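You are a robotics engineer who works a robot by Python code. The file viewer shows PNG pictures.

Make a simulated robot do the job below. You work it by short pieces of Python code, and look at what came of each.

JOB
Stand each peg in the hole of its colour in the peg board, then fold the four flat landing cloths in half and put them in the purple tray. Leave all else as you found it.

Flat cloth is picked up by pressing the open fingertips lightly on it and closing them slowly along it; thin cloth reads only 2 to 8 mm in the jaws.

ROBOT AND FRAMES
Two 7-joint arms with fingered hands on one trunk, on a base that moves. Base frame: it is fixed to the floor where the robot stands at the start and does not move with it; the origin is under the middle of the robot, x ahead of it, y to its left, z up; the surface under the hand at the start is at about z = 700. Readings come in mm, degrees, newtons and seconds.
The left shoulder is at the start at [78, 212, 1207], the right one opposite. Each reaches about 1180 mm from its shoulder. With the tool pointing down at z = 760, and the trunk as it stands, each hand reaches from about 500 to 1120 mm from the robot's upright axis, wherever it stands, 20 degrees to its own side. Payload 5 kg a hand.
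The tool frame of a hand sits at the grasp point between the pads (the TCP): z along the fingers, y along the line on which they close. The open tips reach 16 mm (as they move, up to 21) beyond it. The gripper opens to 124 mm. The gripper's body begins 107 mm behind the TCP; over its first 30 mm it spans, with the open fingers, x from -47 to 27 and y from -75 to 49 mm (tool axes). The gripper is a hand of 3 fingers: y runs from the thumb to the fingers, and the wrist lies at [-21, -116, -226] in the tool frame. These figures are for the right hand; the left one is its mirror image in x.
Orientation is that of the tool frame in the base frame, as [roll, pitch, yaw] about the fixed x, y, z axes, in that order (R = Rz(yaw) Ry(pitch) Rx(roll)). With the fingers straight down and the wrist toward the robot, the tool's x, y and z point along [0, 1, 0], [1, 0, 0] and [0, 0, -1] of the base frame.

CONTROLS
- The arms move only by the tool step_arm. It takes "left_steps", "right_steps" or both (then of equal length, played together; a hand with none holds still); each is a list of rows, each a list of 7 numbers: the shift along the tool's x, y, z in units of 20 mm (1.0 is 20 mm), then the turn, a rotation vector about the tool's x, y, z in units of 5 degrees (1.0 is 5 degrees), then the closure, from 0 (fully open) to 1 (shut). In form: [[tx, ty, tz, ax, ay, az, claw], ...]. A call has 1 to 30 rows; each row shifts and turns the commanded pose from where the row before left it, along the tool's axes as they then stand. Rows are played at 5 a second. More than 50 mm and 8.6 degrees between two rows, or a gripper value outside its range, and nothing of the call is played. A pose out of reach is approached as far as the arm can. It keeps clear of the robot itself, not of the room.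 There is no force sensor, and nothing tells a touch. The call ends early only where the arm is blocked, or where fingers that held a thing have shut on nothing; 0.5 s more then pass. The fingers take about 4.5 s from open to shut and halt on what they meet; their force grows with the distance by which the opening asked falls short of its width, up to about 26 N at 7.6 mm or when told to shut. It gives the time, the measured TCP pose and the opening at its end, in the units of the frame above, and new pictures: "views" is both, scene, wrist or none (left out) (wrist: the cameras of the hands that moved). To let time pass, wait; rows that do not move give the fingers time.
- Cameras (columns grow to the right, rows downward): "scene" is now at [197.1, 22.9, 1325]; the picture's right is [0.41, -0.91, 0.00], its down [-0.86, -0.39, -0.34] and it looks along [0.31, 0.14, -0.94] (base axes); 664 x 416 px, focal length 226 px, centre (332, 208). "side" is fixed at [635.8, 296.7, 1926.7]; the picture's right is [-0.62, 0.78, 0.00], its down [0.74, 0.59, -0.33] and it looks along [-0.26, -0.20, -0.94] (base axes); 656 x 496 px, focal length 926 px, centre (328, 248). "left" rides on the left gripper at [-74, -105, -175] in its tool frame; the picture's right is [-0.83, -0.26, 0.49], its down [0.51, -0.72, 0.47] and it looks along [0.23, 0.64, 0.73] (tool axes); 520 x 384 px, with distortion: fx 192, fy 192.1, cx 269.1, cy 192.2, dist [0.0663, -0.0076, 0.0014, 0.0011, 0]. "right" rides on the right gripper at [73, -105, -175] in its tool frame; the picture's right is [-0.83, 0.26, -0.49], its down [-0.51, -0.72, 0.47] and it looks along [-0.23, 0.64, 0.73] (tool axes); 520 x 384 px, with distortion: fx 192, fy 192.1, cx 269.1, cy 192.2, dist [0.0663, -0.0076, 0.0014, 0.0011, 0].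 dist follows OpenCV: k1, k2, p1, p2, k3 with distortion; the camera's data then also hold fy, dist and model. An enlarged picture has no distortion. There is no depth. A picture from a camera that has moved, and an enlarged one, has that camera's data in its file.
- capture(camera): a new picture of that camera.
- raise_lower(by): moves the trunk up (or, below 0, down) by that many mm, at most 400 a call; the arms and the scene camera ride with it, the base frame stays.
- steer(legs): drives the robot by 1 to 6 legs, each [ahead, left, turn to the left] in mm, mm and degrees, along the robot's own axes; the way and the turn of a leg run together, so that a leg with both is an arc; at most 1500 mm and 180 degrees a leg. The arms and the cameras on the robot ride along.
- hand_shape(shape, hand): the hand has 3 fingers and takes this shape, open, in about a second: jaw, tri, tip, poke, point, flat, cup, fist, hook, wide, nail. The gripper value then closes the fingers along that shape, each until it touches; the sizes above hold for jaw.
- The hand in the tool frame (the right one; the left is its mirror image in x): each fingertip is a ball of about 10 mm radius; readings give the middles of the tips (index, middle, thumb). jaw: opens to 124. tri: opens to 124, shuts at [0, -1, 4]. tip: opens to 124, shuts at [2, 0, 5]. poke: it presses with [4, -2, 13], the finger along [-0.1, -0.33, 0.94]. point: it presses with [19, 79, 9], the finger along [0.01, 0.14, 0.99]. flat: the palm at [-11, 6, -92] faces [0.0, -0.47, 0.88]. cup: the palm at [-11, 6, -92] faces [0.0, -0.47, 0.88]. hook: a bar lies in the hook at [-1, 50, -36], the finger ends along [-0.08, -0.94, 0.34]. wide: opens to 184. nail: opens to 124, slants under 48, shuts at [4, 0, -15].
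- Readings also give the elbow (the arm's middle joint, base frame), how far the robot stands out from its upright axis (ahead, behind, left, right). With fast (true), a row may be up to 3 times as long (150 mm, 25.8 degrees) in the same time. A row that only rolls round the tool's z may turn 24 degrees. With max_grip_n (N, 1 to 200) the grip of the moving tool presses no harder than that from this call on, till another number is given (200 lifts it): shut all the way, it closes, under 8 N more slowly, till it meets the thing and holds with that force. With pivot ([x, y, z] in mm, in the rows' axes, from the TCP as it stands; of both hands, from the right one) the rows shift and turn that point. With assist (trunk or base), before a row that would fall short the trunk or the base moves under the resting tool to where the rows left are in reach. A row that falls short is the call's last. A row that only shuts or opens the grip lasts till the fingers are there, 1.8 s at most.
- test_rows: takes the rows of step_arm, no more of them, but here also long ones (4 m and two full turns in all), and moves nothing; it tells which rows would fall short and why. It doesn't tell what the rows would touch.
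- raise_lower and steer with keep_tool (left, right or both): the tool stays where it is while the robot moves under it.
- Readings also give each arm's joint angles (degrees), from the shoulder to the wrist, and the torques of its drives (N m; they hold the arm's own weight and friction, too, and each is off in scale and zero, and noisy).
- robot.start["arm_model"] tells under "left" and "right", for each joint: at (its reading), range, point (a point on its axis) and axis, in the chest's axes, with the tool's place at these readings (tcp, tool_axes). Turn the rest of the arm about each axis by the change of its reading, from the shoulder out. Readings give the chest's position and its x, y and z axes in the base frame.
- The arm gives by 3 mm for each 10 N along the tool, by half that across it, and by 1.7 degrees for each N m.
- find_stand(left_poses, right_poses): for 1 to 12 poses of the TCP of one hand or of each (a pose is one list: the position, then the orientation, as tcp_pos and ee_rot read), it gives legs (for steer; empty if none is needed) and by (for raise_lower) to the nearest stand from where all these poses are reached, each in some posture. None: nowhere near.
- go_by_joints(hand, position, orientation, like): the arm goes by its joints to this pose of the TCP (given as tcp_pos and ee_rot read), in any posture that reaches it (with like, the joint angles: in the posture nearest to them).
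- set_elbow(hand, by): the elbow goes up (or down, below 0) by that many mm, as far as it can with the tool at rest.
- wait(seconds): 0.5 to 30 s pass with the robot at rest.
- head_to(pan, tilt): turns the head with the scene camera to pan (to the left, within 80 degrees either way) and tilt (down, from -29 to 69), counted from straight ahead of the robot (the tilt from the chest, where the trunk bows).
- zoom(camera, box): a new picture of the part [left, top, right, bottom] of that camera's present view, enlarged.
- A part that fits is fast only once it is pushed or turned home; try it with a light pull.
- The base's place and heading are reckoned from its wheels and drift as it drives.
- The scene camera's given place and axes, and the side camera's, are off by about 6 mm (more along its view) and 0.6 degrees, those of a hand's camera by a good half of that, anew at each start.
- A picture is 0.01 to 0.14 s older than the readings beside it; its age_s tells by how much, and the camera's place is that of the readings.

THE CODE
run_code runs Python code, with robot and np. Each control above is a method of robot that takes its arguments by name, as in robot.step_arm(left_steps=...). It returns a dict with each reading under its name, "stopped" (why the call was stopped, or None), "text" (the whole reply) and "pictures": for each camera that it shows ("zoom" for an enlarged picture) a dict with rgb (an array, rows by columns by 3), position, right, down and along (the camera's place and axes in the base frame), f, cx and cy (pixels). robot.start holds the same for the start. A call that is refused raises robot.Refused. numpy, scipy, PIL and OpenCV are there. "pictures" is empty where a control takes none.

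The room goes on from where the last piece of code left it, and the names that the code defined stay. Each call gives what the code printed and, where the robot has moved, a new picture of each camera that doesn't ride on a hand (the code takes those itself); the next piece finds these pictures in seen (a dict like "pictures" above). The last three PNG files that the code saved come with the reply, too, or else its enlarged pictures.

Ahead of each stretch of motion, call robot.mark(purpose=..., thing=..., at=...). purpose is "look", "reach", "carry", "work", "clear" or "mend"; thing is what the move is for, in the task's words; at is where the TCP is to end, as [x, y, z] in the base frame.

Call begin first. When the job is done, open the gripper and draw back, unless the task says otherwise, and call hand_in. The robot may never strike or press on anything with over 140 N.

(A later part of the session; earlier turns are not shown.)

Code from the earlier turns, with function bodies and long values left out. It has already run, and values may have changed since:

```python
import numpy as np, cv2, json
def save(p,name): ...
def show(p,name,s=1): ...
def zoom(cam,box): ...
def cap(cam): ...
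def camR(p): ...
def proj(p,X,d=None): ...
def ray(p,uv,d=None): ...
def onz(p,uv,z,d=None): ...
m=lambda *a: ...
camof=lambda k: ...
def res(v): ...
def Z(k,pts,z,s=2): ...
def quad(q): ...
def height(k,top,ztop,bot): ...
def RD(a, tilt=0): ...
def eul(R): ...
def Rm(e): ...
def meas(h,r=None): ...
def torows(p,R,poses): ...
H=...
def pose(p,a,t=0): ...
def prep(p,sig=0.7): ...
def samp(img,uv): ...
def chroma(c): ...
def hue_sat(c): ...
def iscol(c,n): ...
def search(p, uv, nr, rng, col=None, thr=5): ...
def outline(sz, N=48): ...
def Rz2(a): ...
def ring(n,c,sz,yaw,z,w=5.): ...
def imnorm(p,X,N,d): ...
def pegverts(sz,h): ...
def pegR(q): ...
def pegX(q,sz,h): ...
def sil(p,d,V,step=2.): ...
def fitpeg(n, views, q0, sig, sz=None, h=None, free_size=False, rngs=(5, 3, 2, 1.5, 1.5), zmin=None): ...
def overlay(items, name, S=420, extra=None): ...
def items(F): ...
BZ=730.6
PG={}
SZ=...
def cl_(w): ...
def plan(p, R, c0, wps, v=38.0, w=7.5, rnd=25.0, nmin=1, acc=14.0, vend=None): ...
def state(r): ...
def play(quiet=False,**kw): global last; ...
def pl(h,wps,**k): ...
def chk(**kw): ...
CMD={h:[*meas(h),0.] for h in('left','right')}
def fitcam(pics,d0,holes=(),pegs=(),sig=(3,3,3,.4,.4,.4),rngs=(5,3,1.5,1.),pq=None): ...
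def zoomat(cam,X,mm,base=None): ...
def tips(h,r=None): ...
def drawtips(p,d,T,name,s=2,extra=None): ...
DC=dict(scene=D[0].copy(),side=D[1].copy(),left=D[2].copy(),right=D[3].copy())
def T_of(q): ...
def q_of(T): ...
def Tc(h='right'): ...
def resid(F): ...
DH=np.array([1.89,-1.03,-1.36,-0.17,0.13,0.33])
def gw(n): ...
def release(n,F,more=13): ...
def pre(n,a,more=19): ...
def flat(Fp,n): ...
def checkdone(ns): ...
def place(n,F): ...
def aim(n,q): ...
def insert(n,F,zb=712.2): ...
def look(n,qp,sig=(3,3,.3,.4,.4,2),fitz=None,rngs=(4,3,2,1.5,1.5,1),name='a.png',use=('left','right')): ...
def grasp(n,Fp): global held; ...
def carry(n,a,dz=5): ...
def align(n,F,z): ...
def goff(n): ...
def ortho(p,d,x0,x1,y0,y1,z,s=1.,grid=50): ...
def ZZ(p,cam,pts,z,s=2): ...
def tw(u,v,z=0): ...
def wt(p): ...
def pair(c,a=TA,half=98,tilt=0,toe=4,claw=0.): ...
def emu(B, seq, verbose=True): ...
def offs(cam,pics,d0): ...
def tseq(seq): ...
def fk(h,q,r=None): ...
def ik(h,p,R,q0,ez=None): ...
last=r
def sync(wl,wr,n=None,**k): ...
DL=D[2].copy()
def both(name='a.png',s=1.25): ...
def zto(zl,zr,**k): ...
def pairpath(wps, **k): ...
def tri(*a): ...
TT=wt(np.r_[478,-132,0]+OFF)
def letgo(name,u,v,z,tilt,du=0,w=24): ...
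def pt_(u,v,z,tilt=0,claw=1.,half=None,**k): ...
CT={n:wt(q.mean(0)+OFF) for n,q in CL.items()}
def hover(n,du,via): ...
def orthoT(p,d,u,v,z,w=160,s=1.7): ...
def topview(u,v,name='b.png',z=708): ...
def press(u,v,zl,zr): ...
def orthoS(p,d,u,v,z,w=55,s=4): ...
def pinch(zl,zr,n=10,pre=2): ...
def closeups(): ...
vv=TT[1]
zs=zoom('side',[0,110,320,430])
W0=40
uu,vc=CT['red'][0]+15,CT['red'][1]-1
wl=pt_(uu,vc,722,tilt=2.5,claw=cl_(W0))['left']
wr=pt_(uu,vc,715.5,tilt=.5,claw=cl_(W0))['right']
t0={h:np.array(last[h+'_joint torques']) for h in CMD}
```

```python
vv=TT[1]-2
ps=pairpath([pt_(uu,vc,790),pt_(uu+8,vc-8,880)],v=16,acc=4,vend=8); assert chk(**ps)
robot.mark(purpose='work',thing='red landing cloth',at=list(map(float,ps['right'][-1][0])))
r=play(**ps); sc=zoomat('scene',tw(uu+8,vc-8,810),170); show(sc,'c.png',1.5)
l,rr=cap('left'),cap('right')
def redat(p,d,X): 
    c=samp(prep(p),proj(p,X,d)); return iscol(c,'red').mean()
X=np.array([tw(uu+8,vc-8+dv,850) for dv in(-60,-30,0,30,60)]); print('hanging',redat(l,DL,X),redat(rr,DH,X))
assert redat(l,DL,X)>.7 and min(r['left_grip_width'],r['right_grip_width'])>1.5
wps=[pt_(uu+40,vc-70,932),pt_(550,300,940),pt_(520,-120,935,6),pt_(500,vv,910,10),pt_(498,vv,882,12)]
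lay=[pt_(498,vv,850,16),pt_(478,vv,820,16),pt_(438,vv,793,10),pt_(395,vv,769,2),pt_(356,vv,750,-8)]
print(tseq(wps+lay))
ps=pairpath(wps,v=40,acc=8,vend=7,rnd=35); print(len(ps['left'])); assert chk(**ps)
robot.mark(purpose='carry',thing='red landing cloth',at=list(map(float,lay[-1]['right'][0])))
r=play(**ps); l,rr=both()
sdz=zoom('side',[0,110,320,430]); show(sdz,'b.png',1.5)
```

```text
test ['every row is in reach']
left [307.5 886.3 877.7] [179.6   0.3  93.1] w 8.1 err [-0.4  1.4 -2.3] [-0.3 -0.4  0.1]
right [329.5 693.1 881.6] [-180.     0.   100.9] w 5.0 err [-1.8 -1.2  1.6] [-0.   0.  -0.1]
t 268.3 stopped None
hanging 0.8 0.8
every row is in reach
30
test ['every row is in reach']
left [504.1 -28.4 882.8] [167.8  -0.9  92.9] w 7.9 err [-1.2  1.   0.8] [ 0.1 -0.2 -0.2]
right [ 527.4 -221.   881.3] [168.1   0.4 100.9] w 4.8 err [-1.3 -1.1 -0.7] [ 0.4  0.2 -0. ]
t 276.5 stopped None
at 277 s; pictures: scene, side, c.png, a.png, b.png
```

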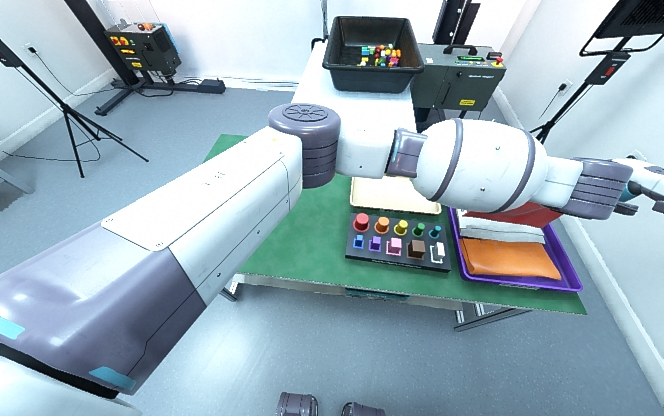

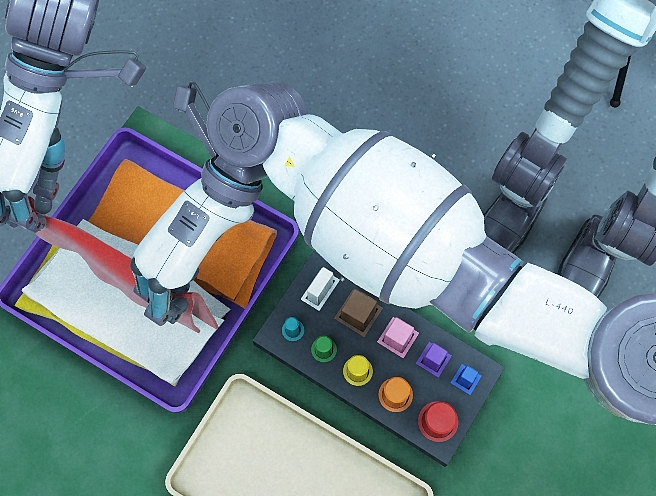

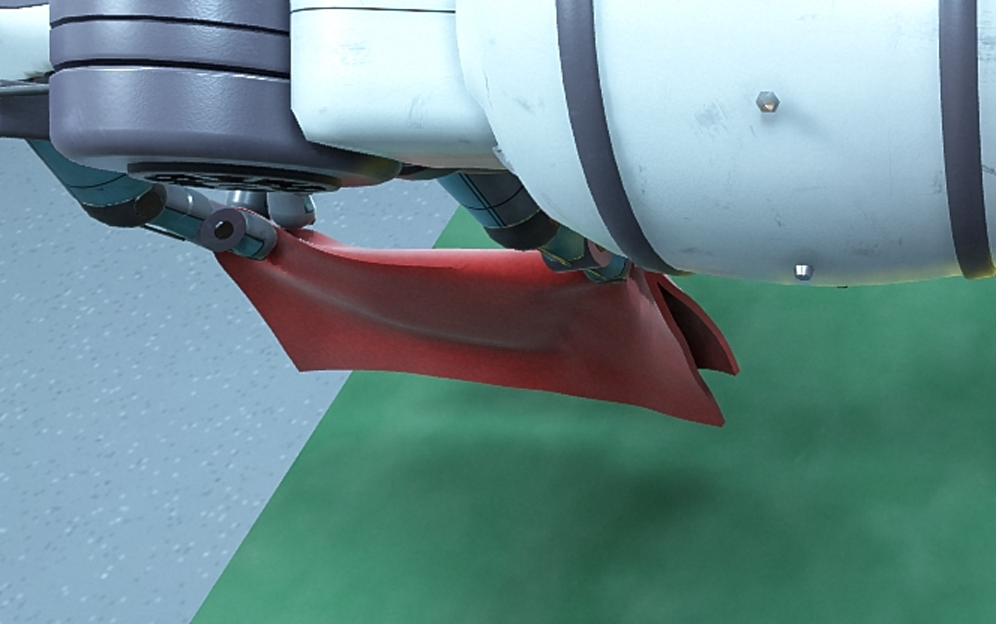

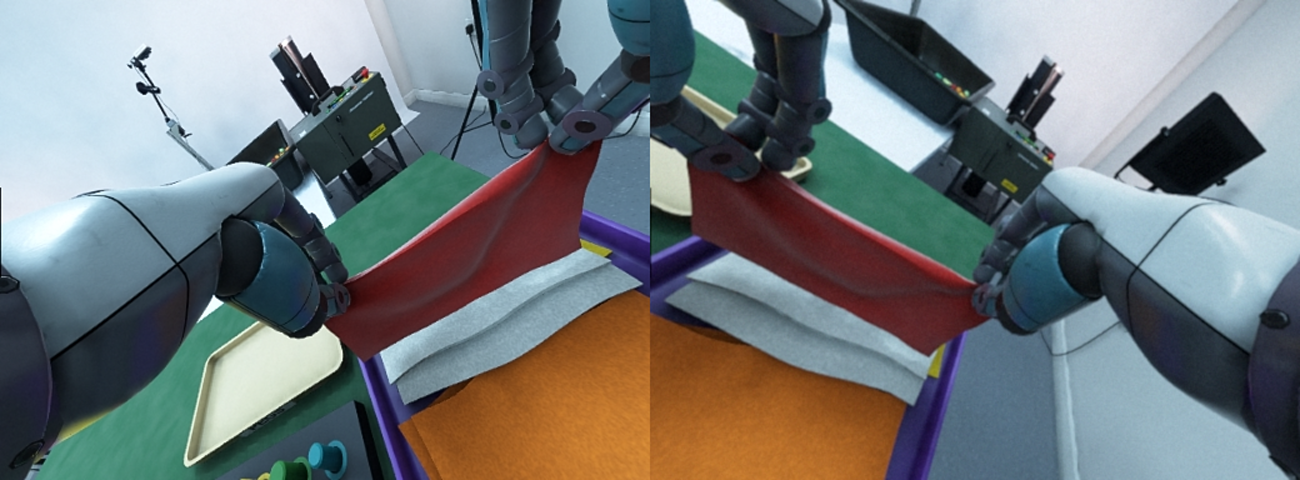

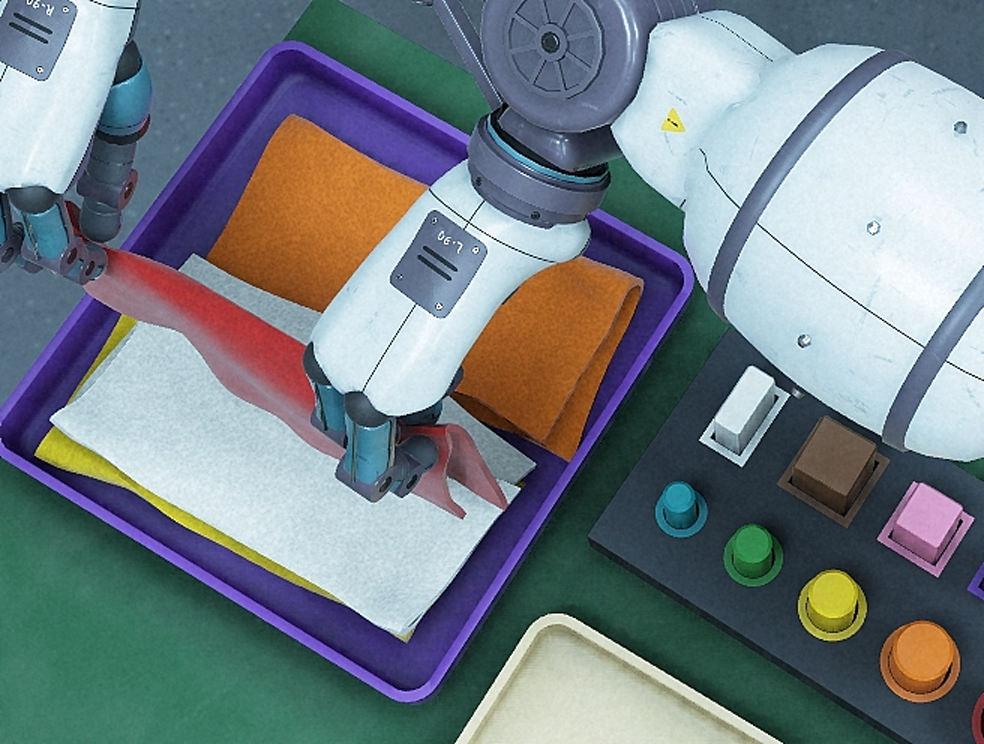

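```python
lay=[pt_(503,vv,852,16),pt_(486,vv,822,18),pt_(442,vv,793,10),pt_(396,vv,768,2),pt_(355,vv,749,-8)]
ps=pairpath(lay,v=16,acc=5,vend=5,rnd=15); assert chk(**ps)
r=play(**ps)
l,rr=both(); zs=zoom('side',[30,120,310,360]); show(zs,'b.png',2)
```

```text
test ['every row is in reach']
left [362.5 -45.1 748.8] [-172.2    0.9   92.8] w 3.9 err [-0.9  1.7 -0.2] [-0.3 -0.2 -0.2]
right [ 386.  -237.8  748.9] [-172.3   -0.9  101.2] w 4.0 err [-0.8 -0.4 -0.1] [ 0.4 -0.2  0.2]
t 280.9 stopped None
at 281 s; pictures: scene, side, a.png, b.png
```

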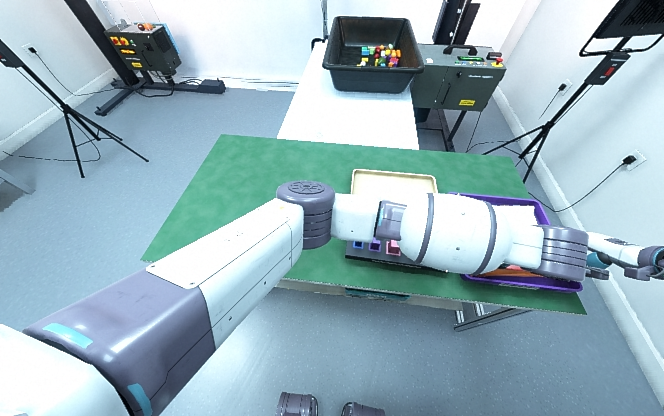

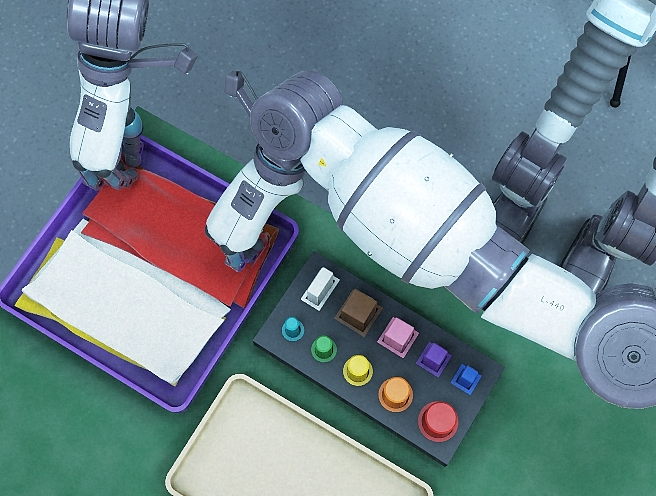

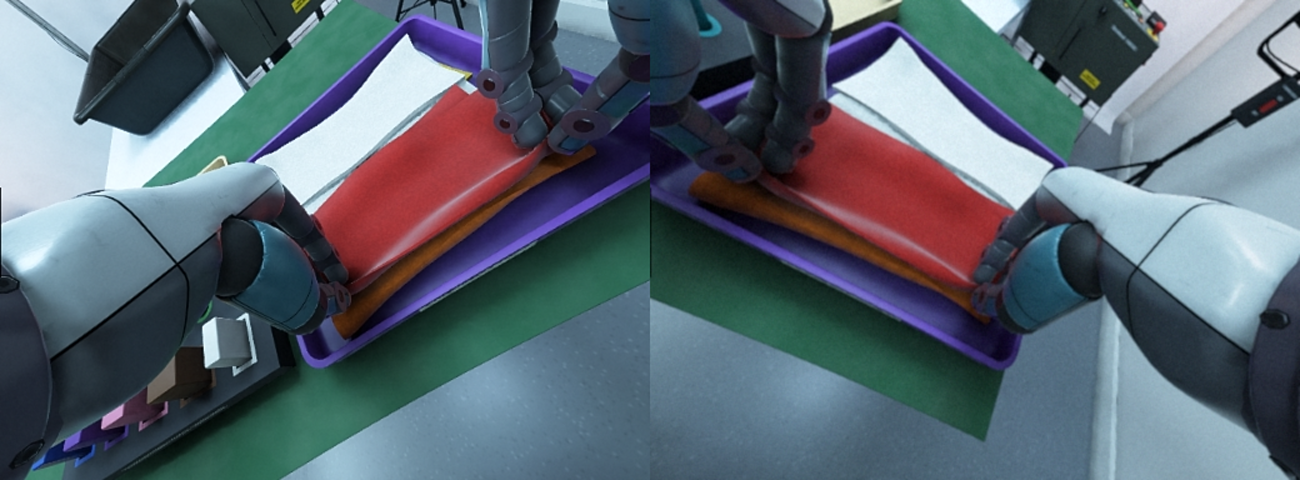

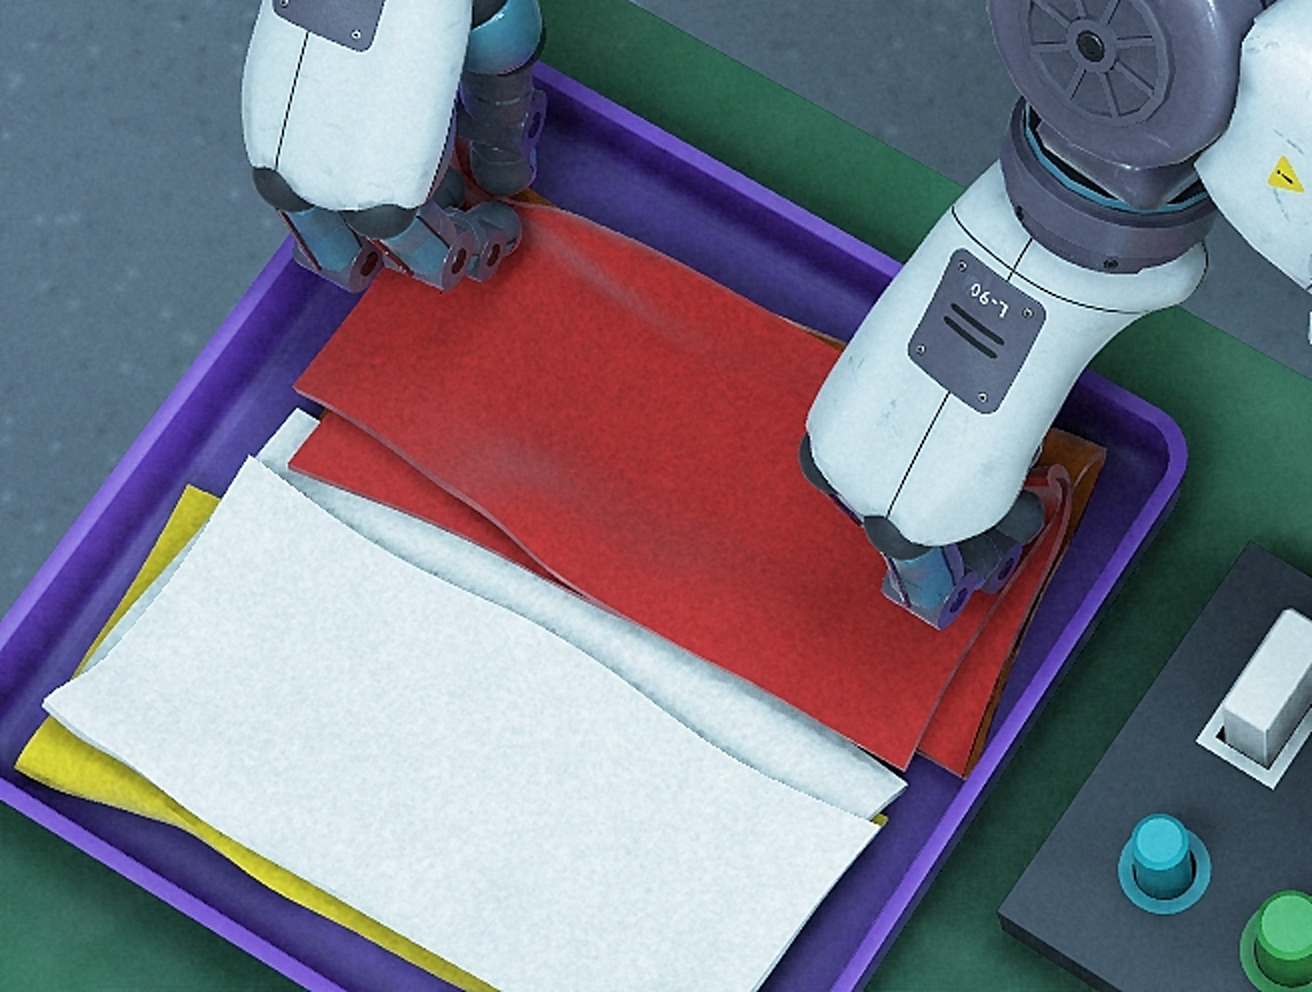

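```python
u,z,tl=355,749,-8
fin=dict(left=(tw(420,300,920),RD(3),0.),right=(tw(330,-120,930),RD(11),0.))
robot.mark(purpose='clear',thing='red landing cloth',at=list(map(float,fin['right'][0])))
seq=[pt_(u+1*t,vv,z,tl,claw=cl_(22*t)) for t in (.25,.5,.75,1,1,1)]
play(left=[s['left'] for s in seq],right=[s['right'] for s in seq],quiet=True)
fin['right']=(tw(400,0,930),RD(11),0.)
ps=pairpath([pt_(u+1,vv,z+40,tl,claw=cl_(26)),pt_(u+10,vv+15,z+105,0,claw=cl_(45)),fin],v=32,acc=8,vend=8); assert chk(**ps)
r=play(**ps)
show(zoom('side',[0,110,320,430]),'a.png',2); show(zoom('side',[245,245,510,470]),'b.png',1.5); show(zoom('scene',[430,180,600,305]),'c.png',2)
```

```text
test ['every row is in reach']
left [379.6 352.5 918.8] [179.9   0.1  92.8] w 98.5 err [-0.7  3.6 -1.2] [-0.1 -0.1 -0.2]
right [395.3  47.  931.2] [179.7  -0.2 101. ] w 99.9 err [-1.7 -1.7  1.2] [ 0.3 -0.3 -0. ]
t 287.3 stopped None
at 288 s; pictures: scene, side, a.png, b.png, c.png
```

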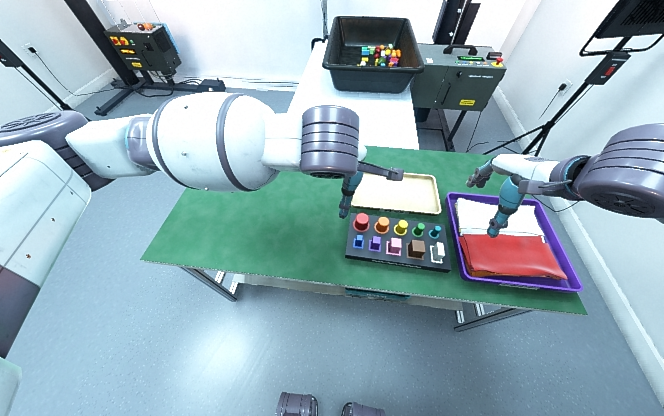

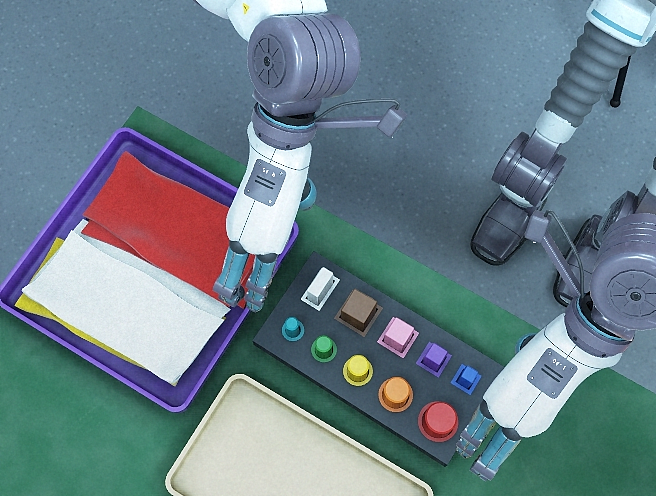

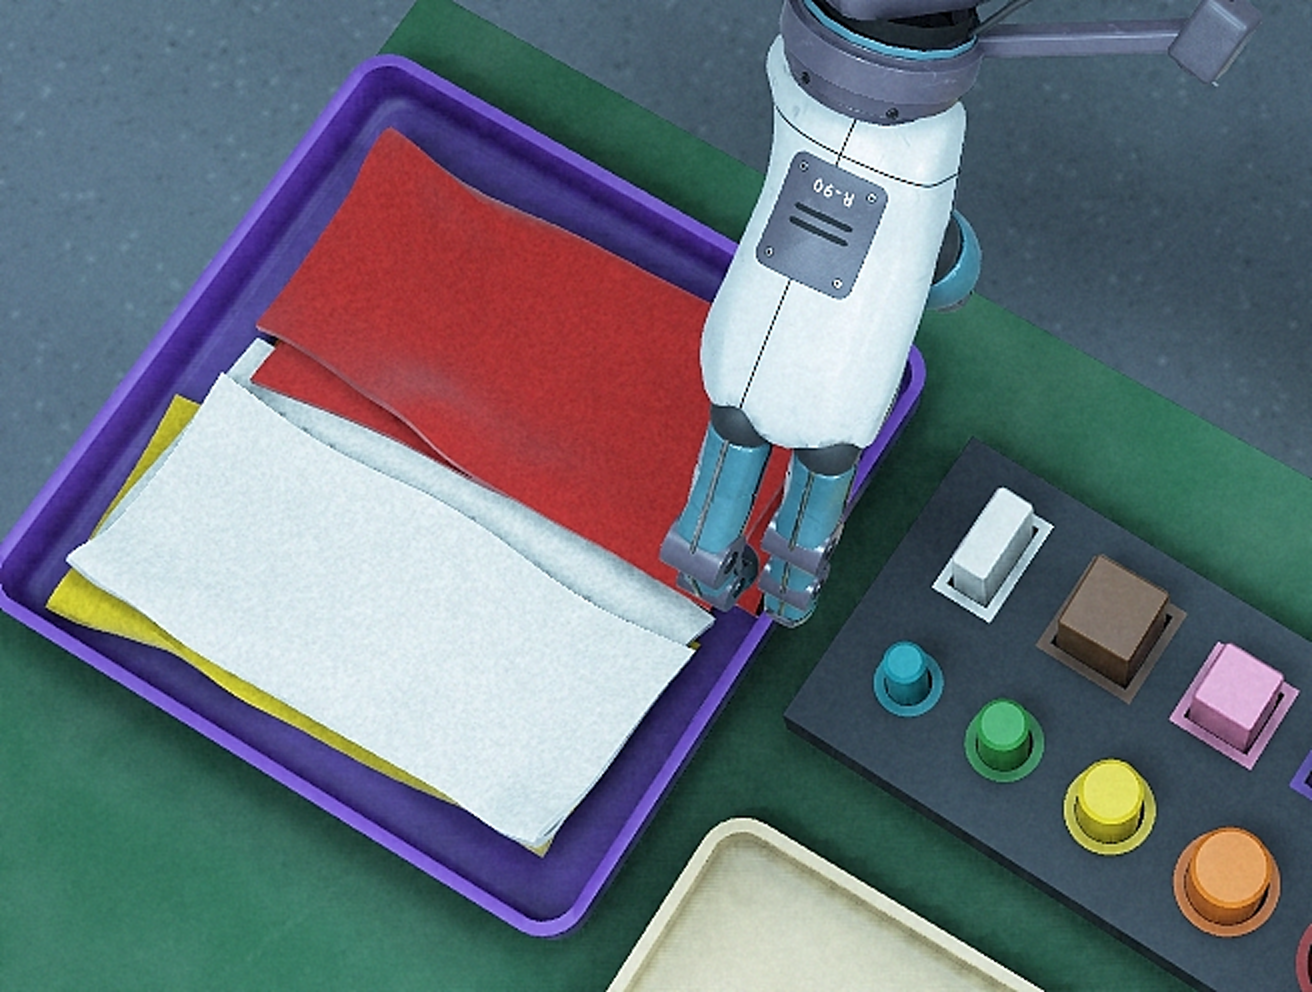

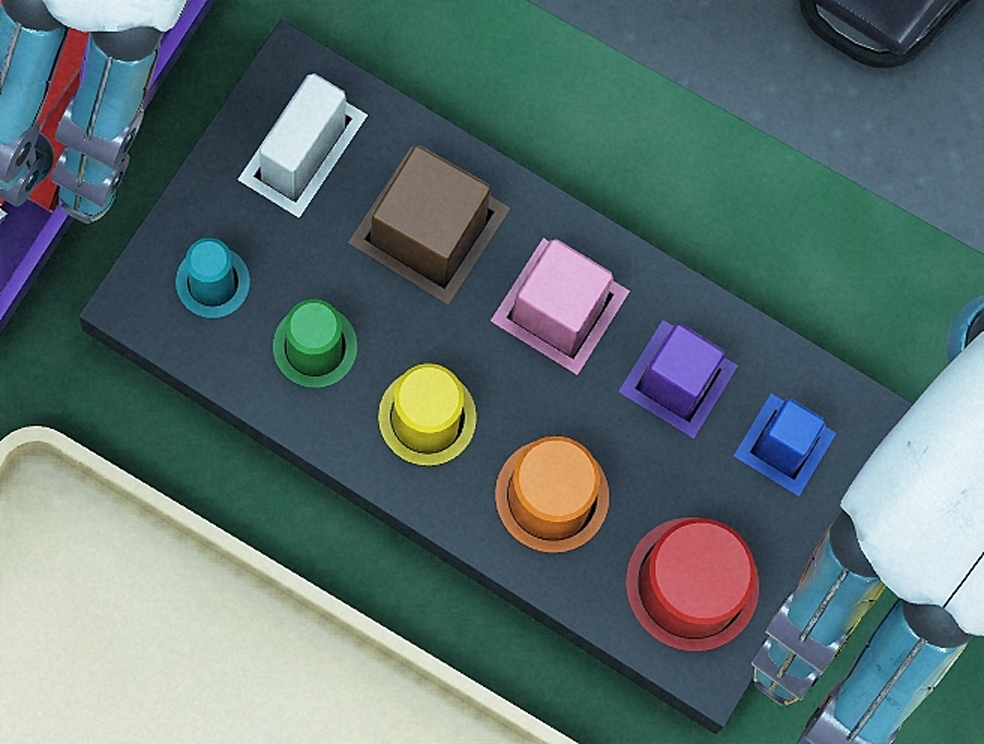

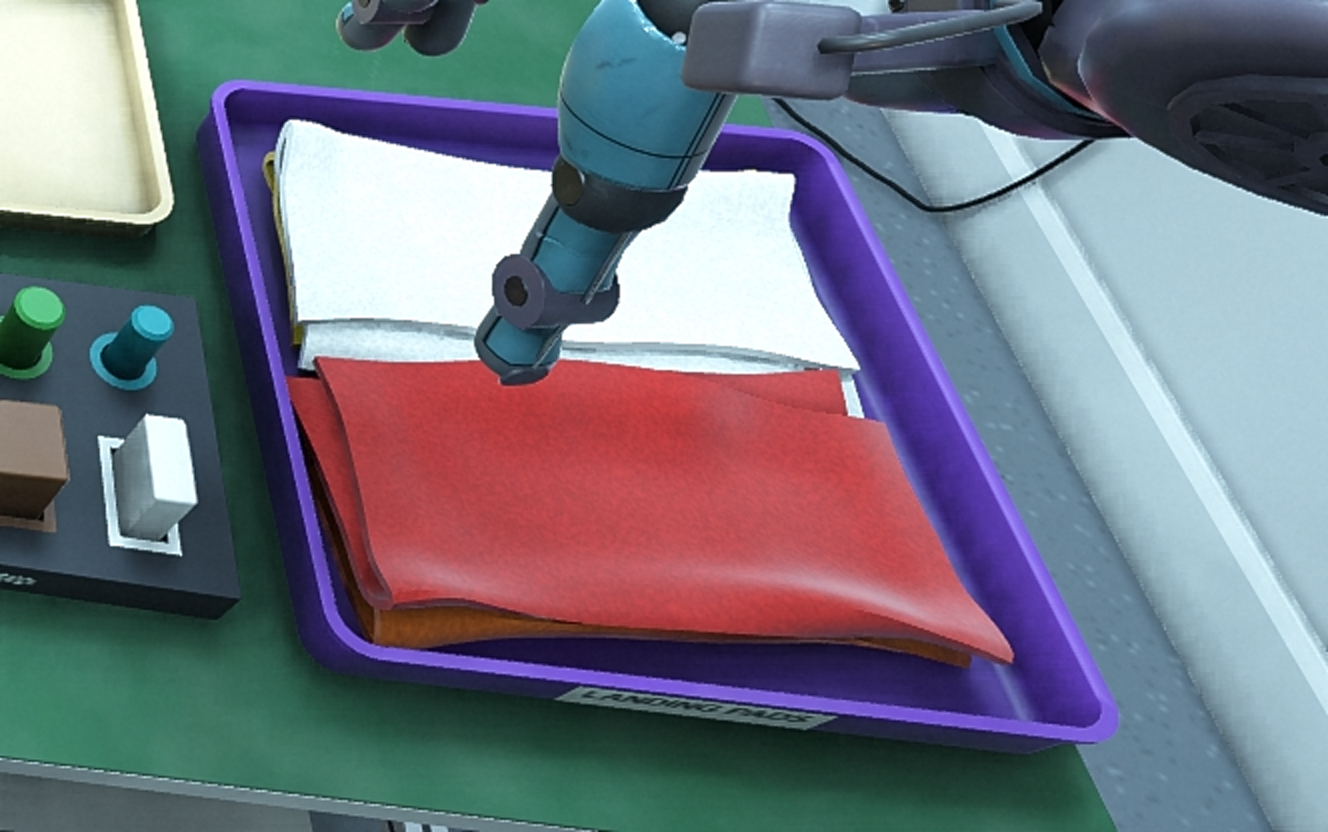

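```python
zs=zoom('side',[270,255,490,450]); zb=zoom('scene',[340,205,460,280])
d,inl=fitcam([zb],np.r_[DC['scene'][:3]+camR(zb).T@np.array([1.1,-5.2,0]),DC['scene'][3:]],holes=list(H),sig=(2,2,1,.05,.05,.05),rngs=(2,1.5,1))
for n in H:
    F=fitpeg(n,[(zs,DC['side']),(zb,d)],PG[n]['q'],[1.5,1.5,3,1,1,2 if len(SZ[n])>1 else .01],rngs=(3,2,1.5,1),zmin=BZ+2)
    print(n,'depth',round(BZ-F['q'][2],1),'off',F['q'][:2]-H[n][:2],'lean',round(float(np.hypot(*F['q'][3:5])),1))
```

```text
red depth 16.9 off [ 0.3 -0.3] lean 0.4
orange depth 17.5 off [ 0.2 -0.5] lean 0.3
yellow depth 17.6 off [ 0.2 -0.3] lean 0.3
green depth 19.6 off [ 1.3 -0.6] lean 0.5
teal depth 17.7 off [-0.  -0.1] lean 0.4
blue depth 18.1 off [ 0.5 -0.9] lean 0.5
purple depth 18.4 off [ 1.1 -0.2] lean 0.5
pink depth 17.2 off [0.6 0.1] lean 0.4
brown depth 19.7 off [ 0.5 -0.4] lean 0.8
white depth 18.4 off [0.1 0.3] lean 0.3
at 288 s; pictures: 641_zoom.png, 642_zoom.png
```

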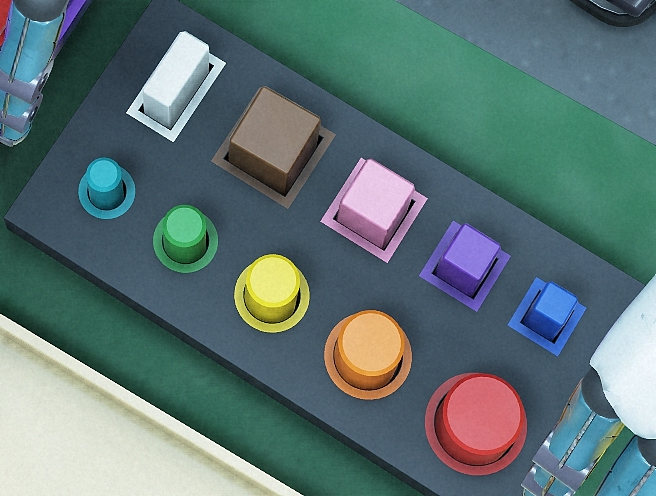

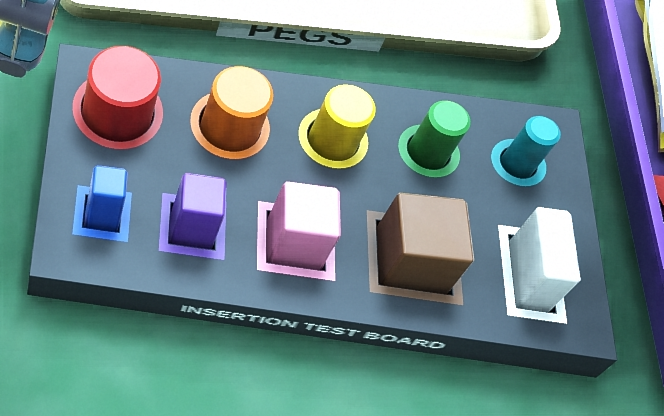

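Request:
hand_in()

```text
Handed in.
```

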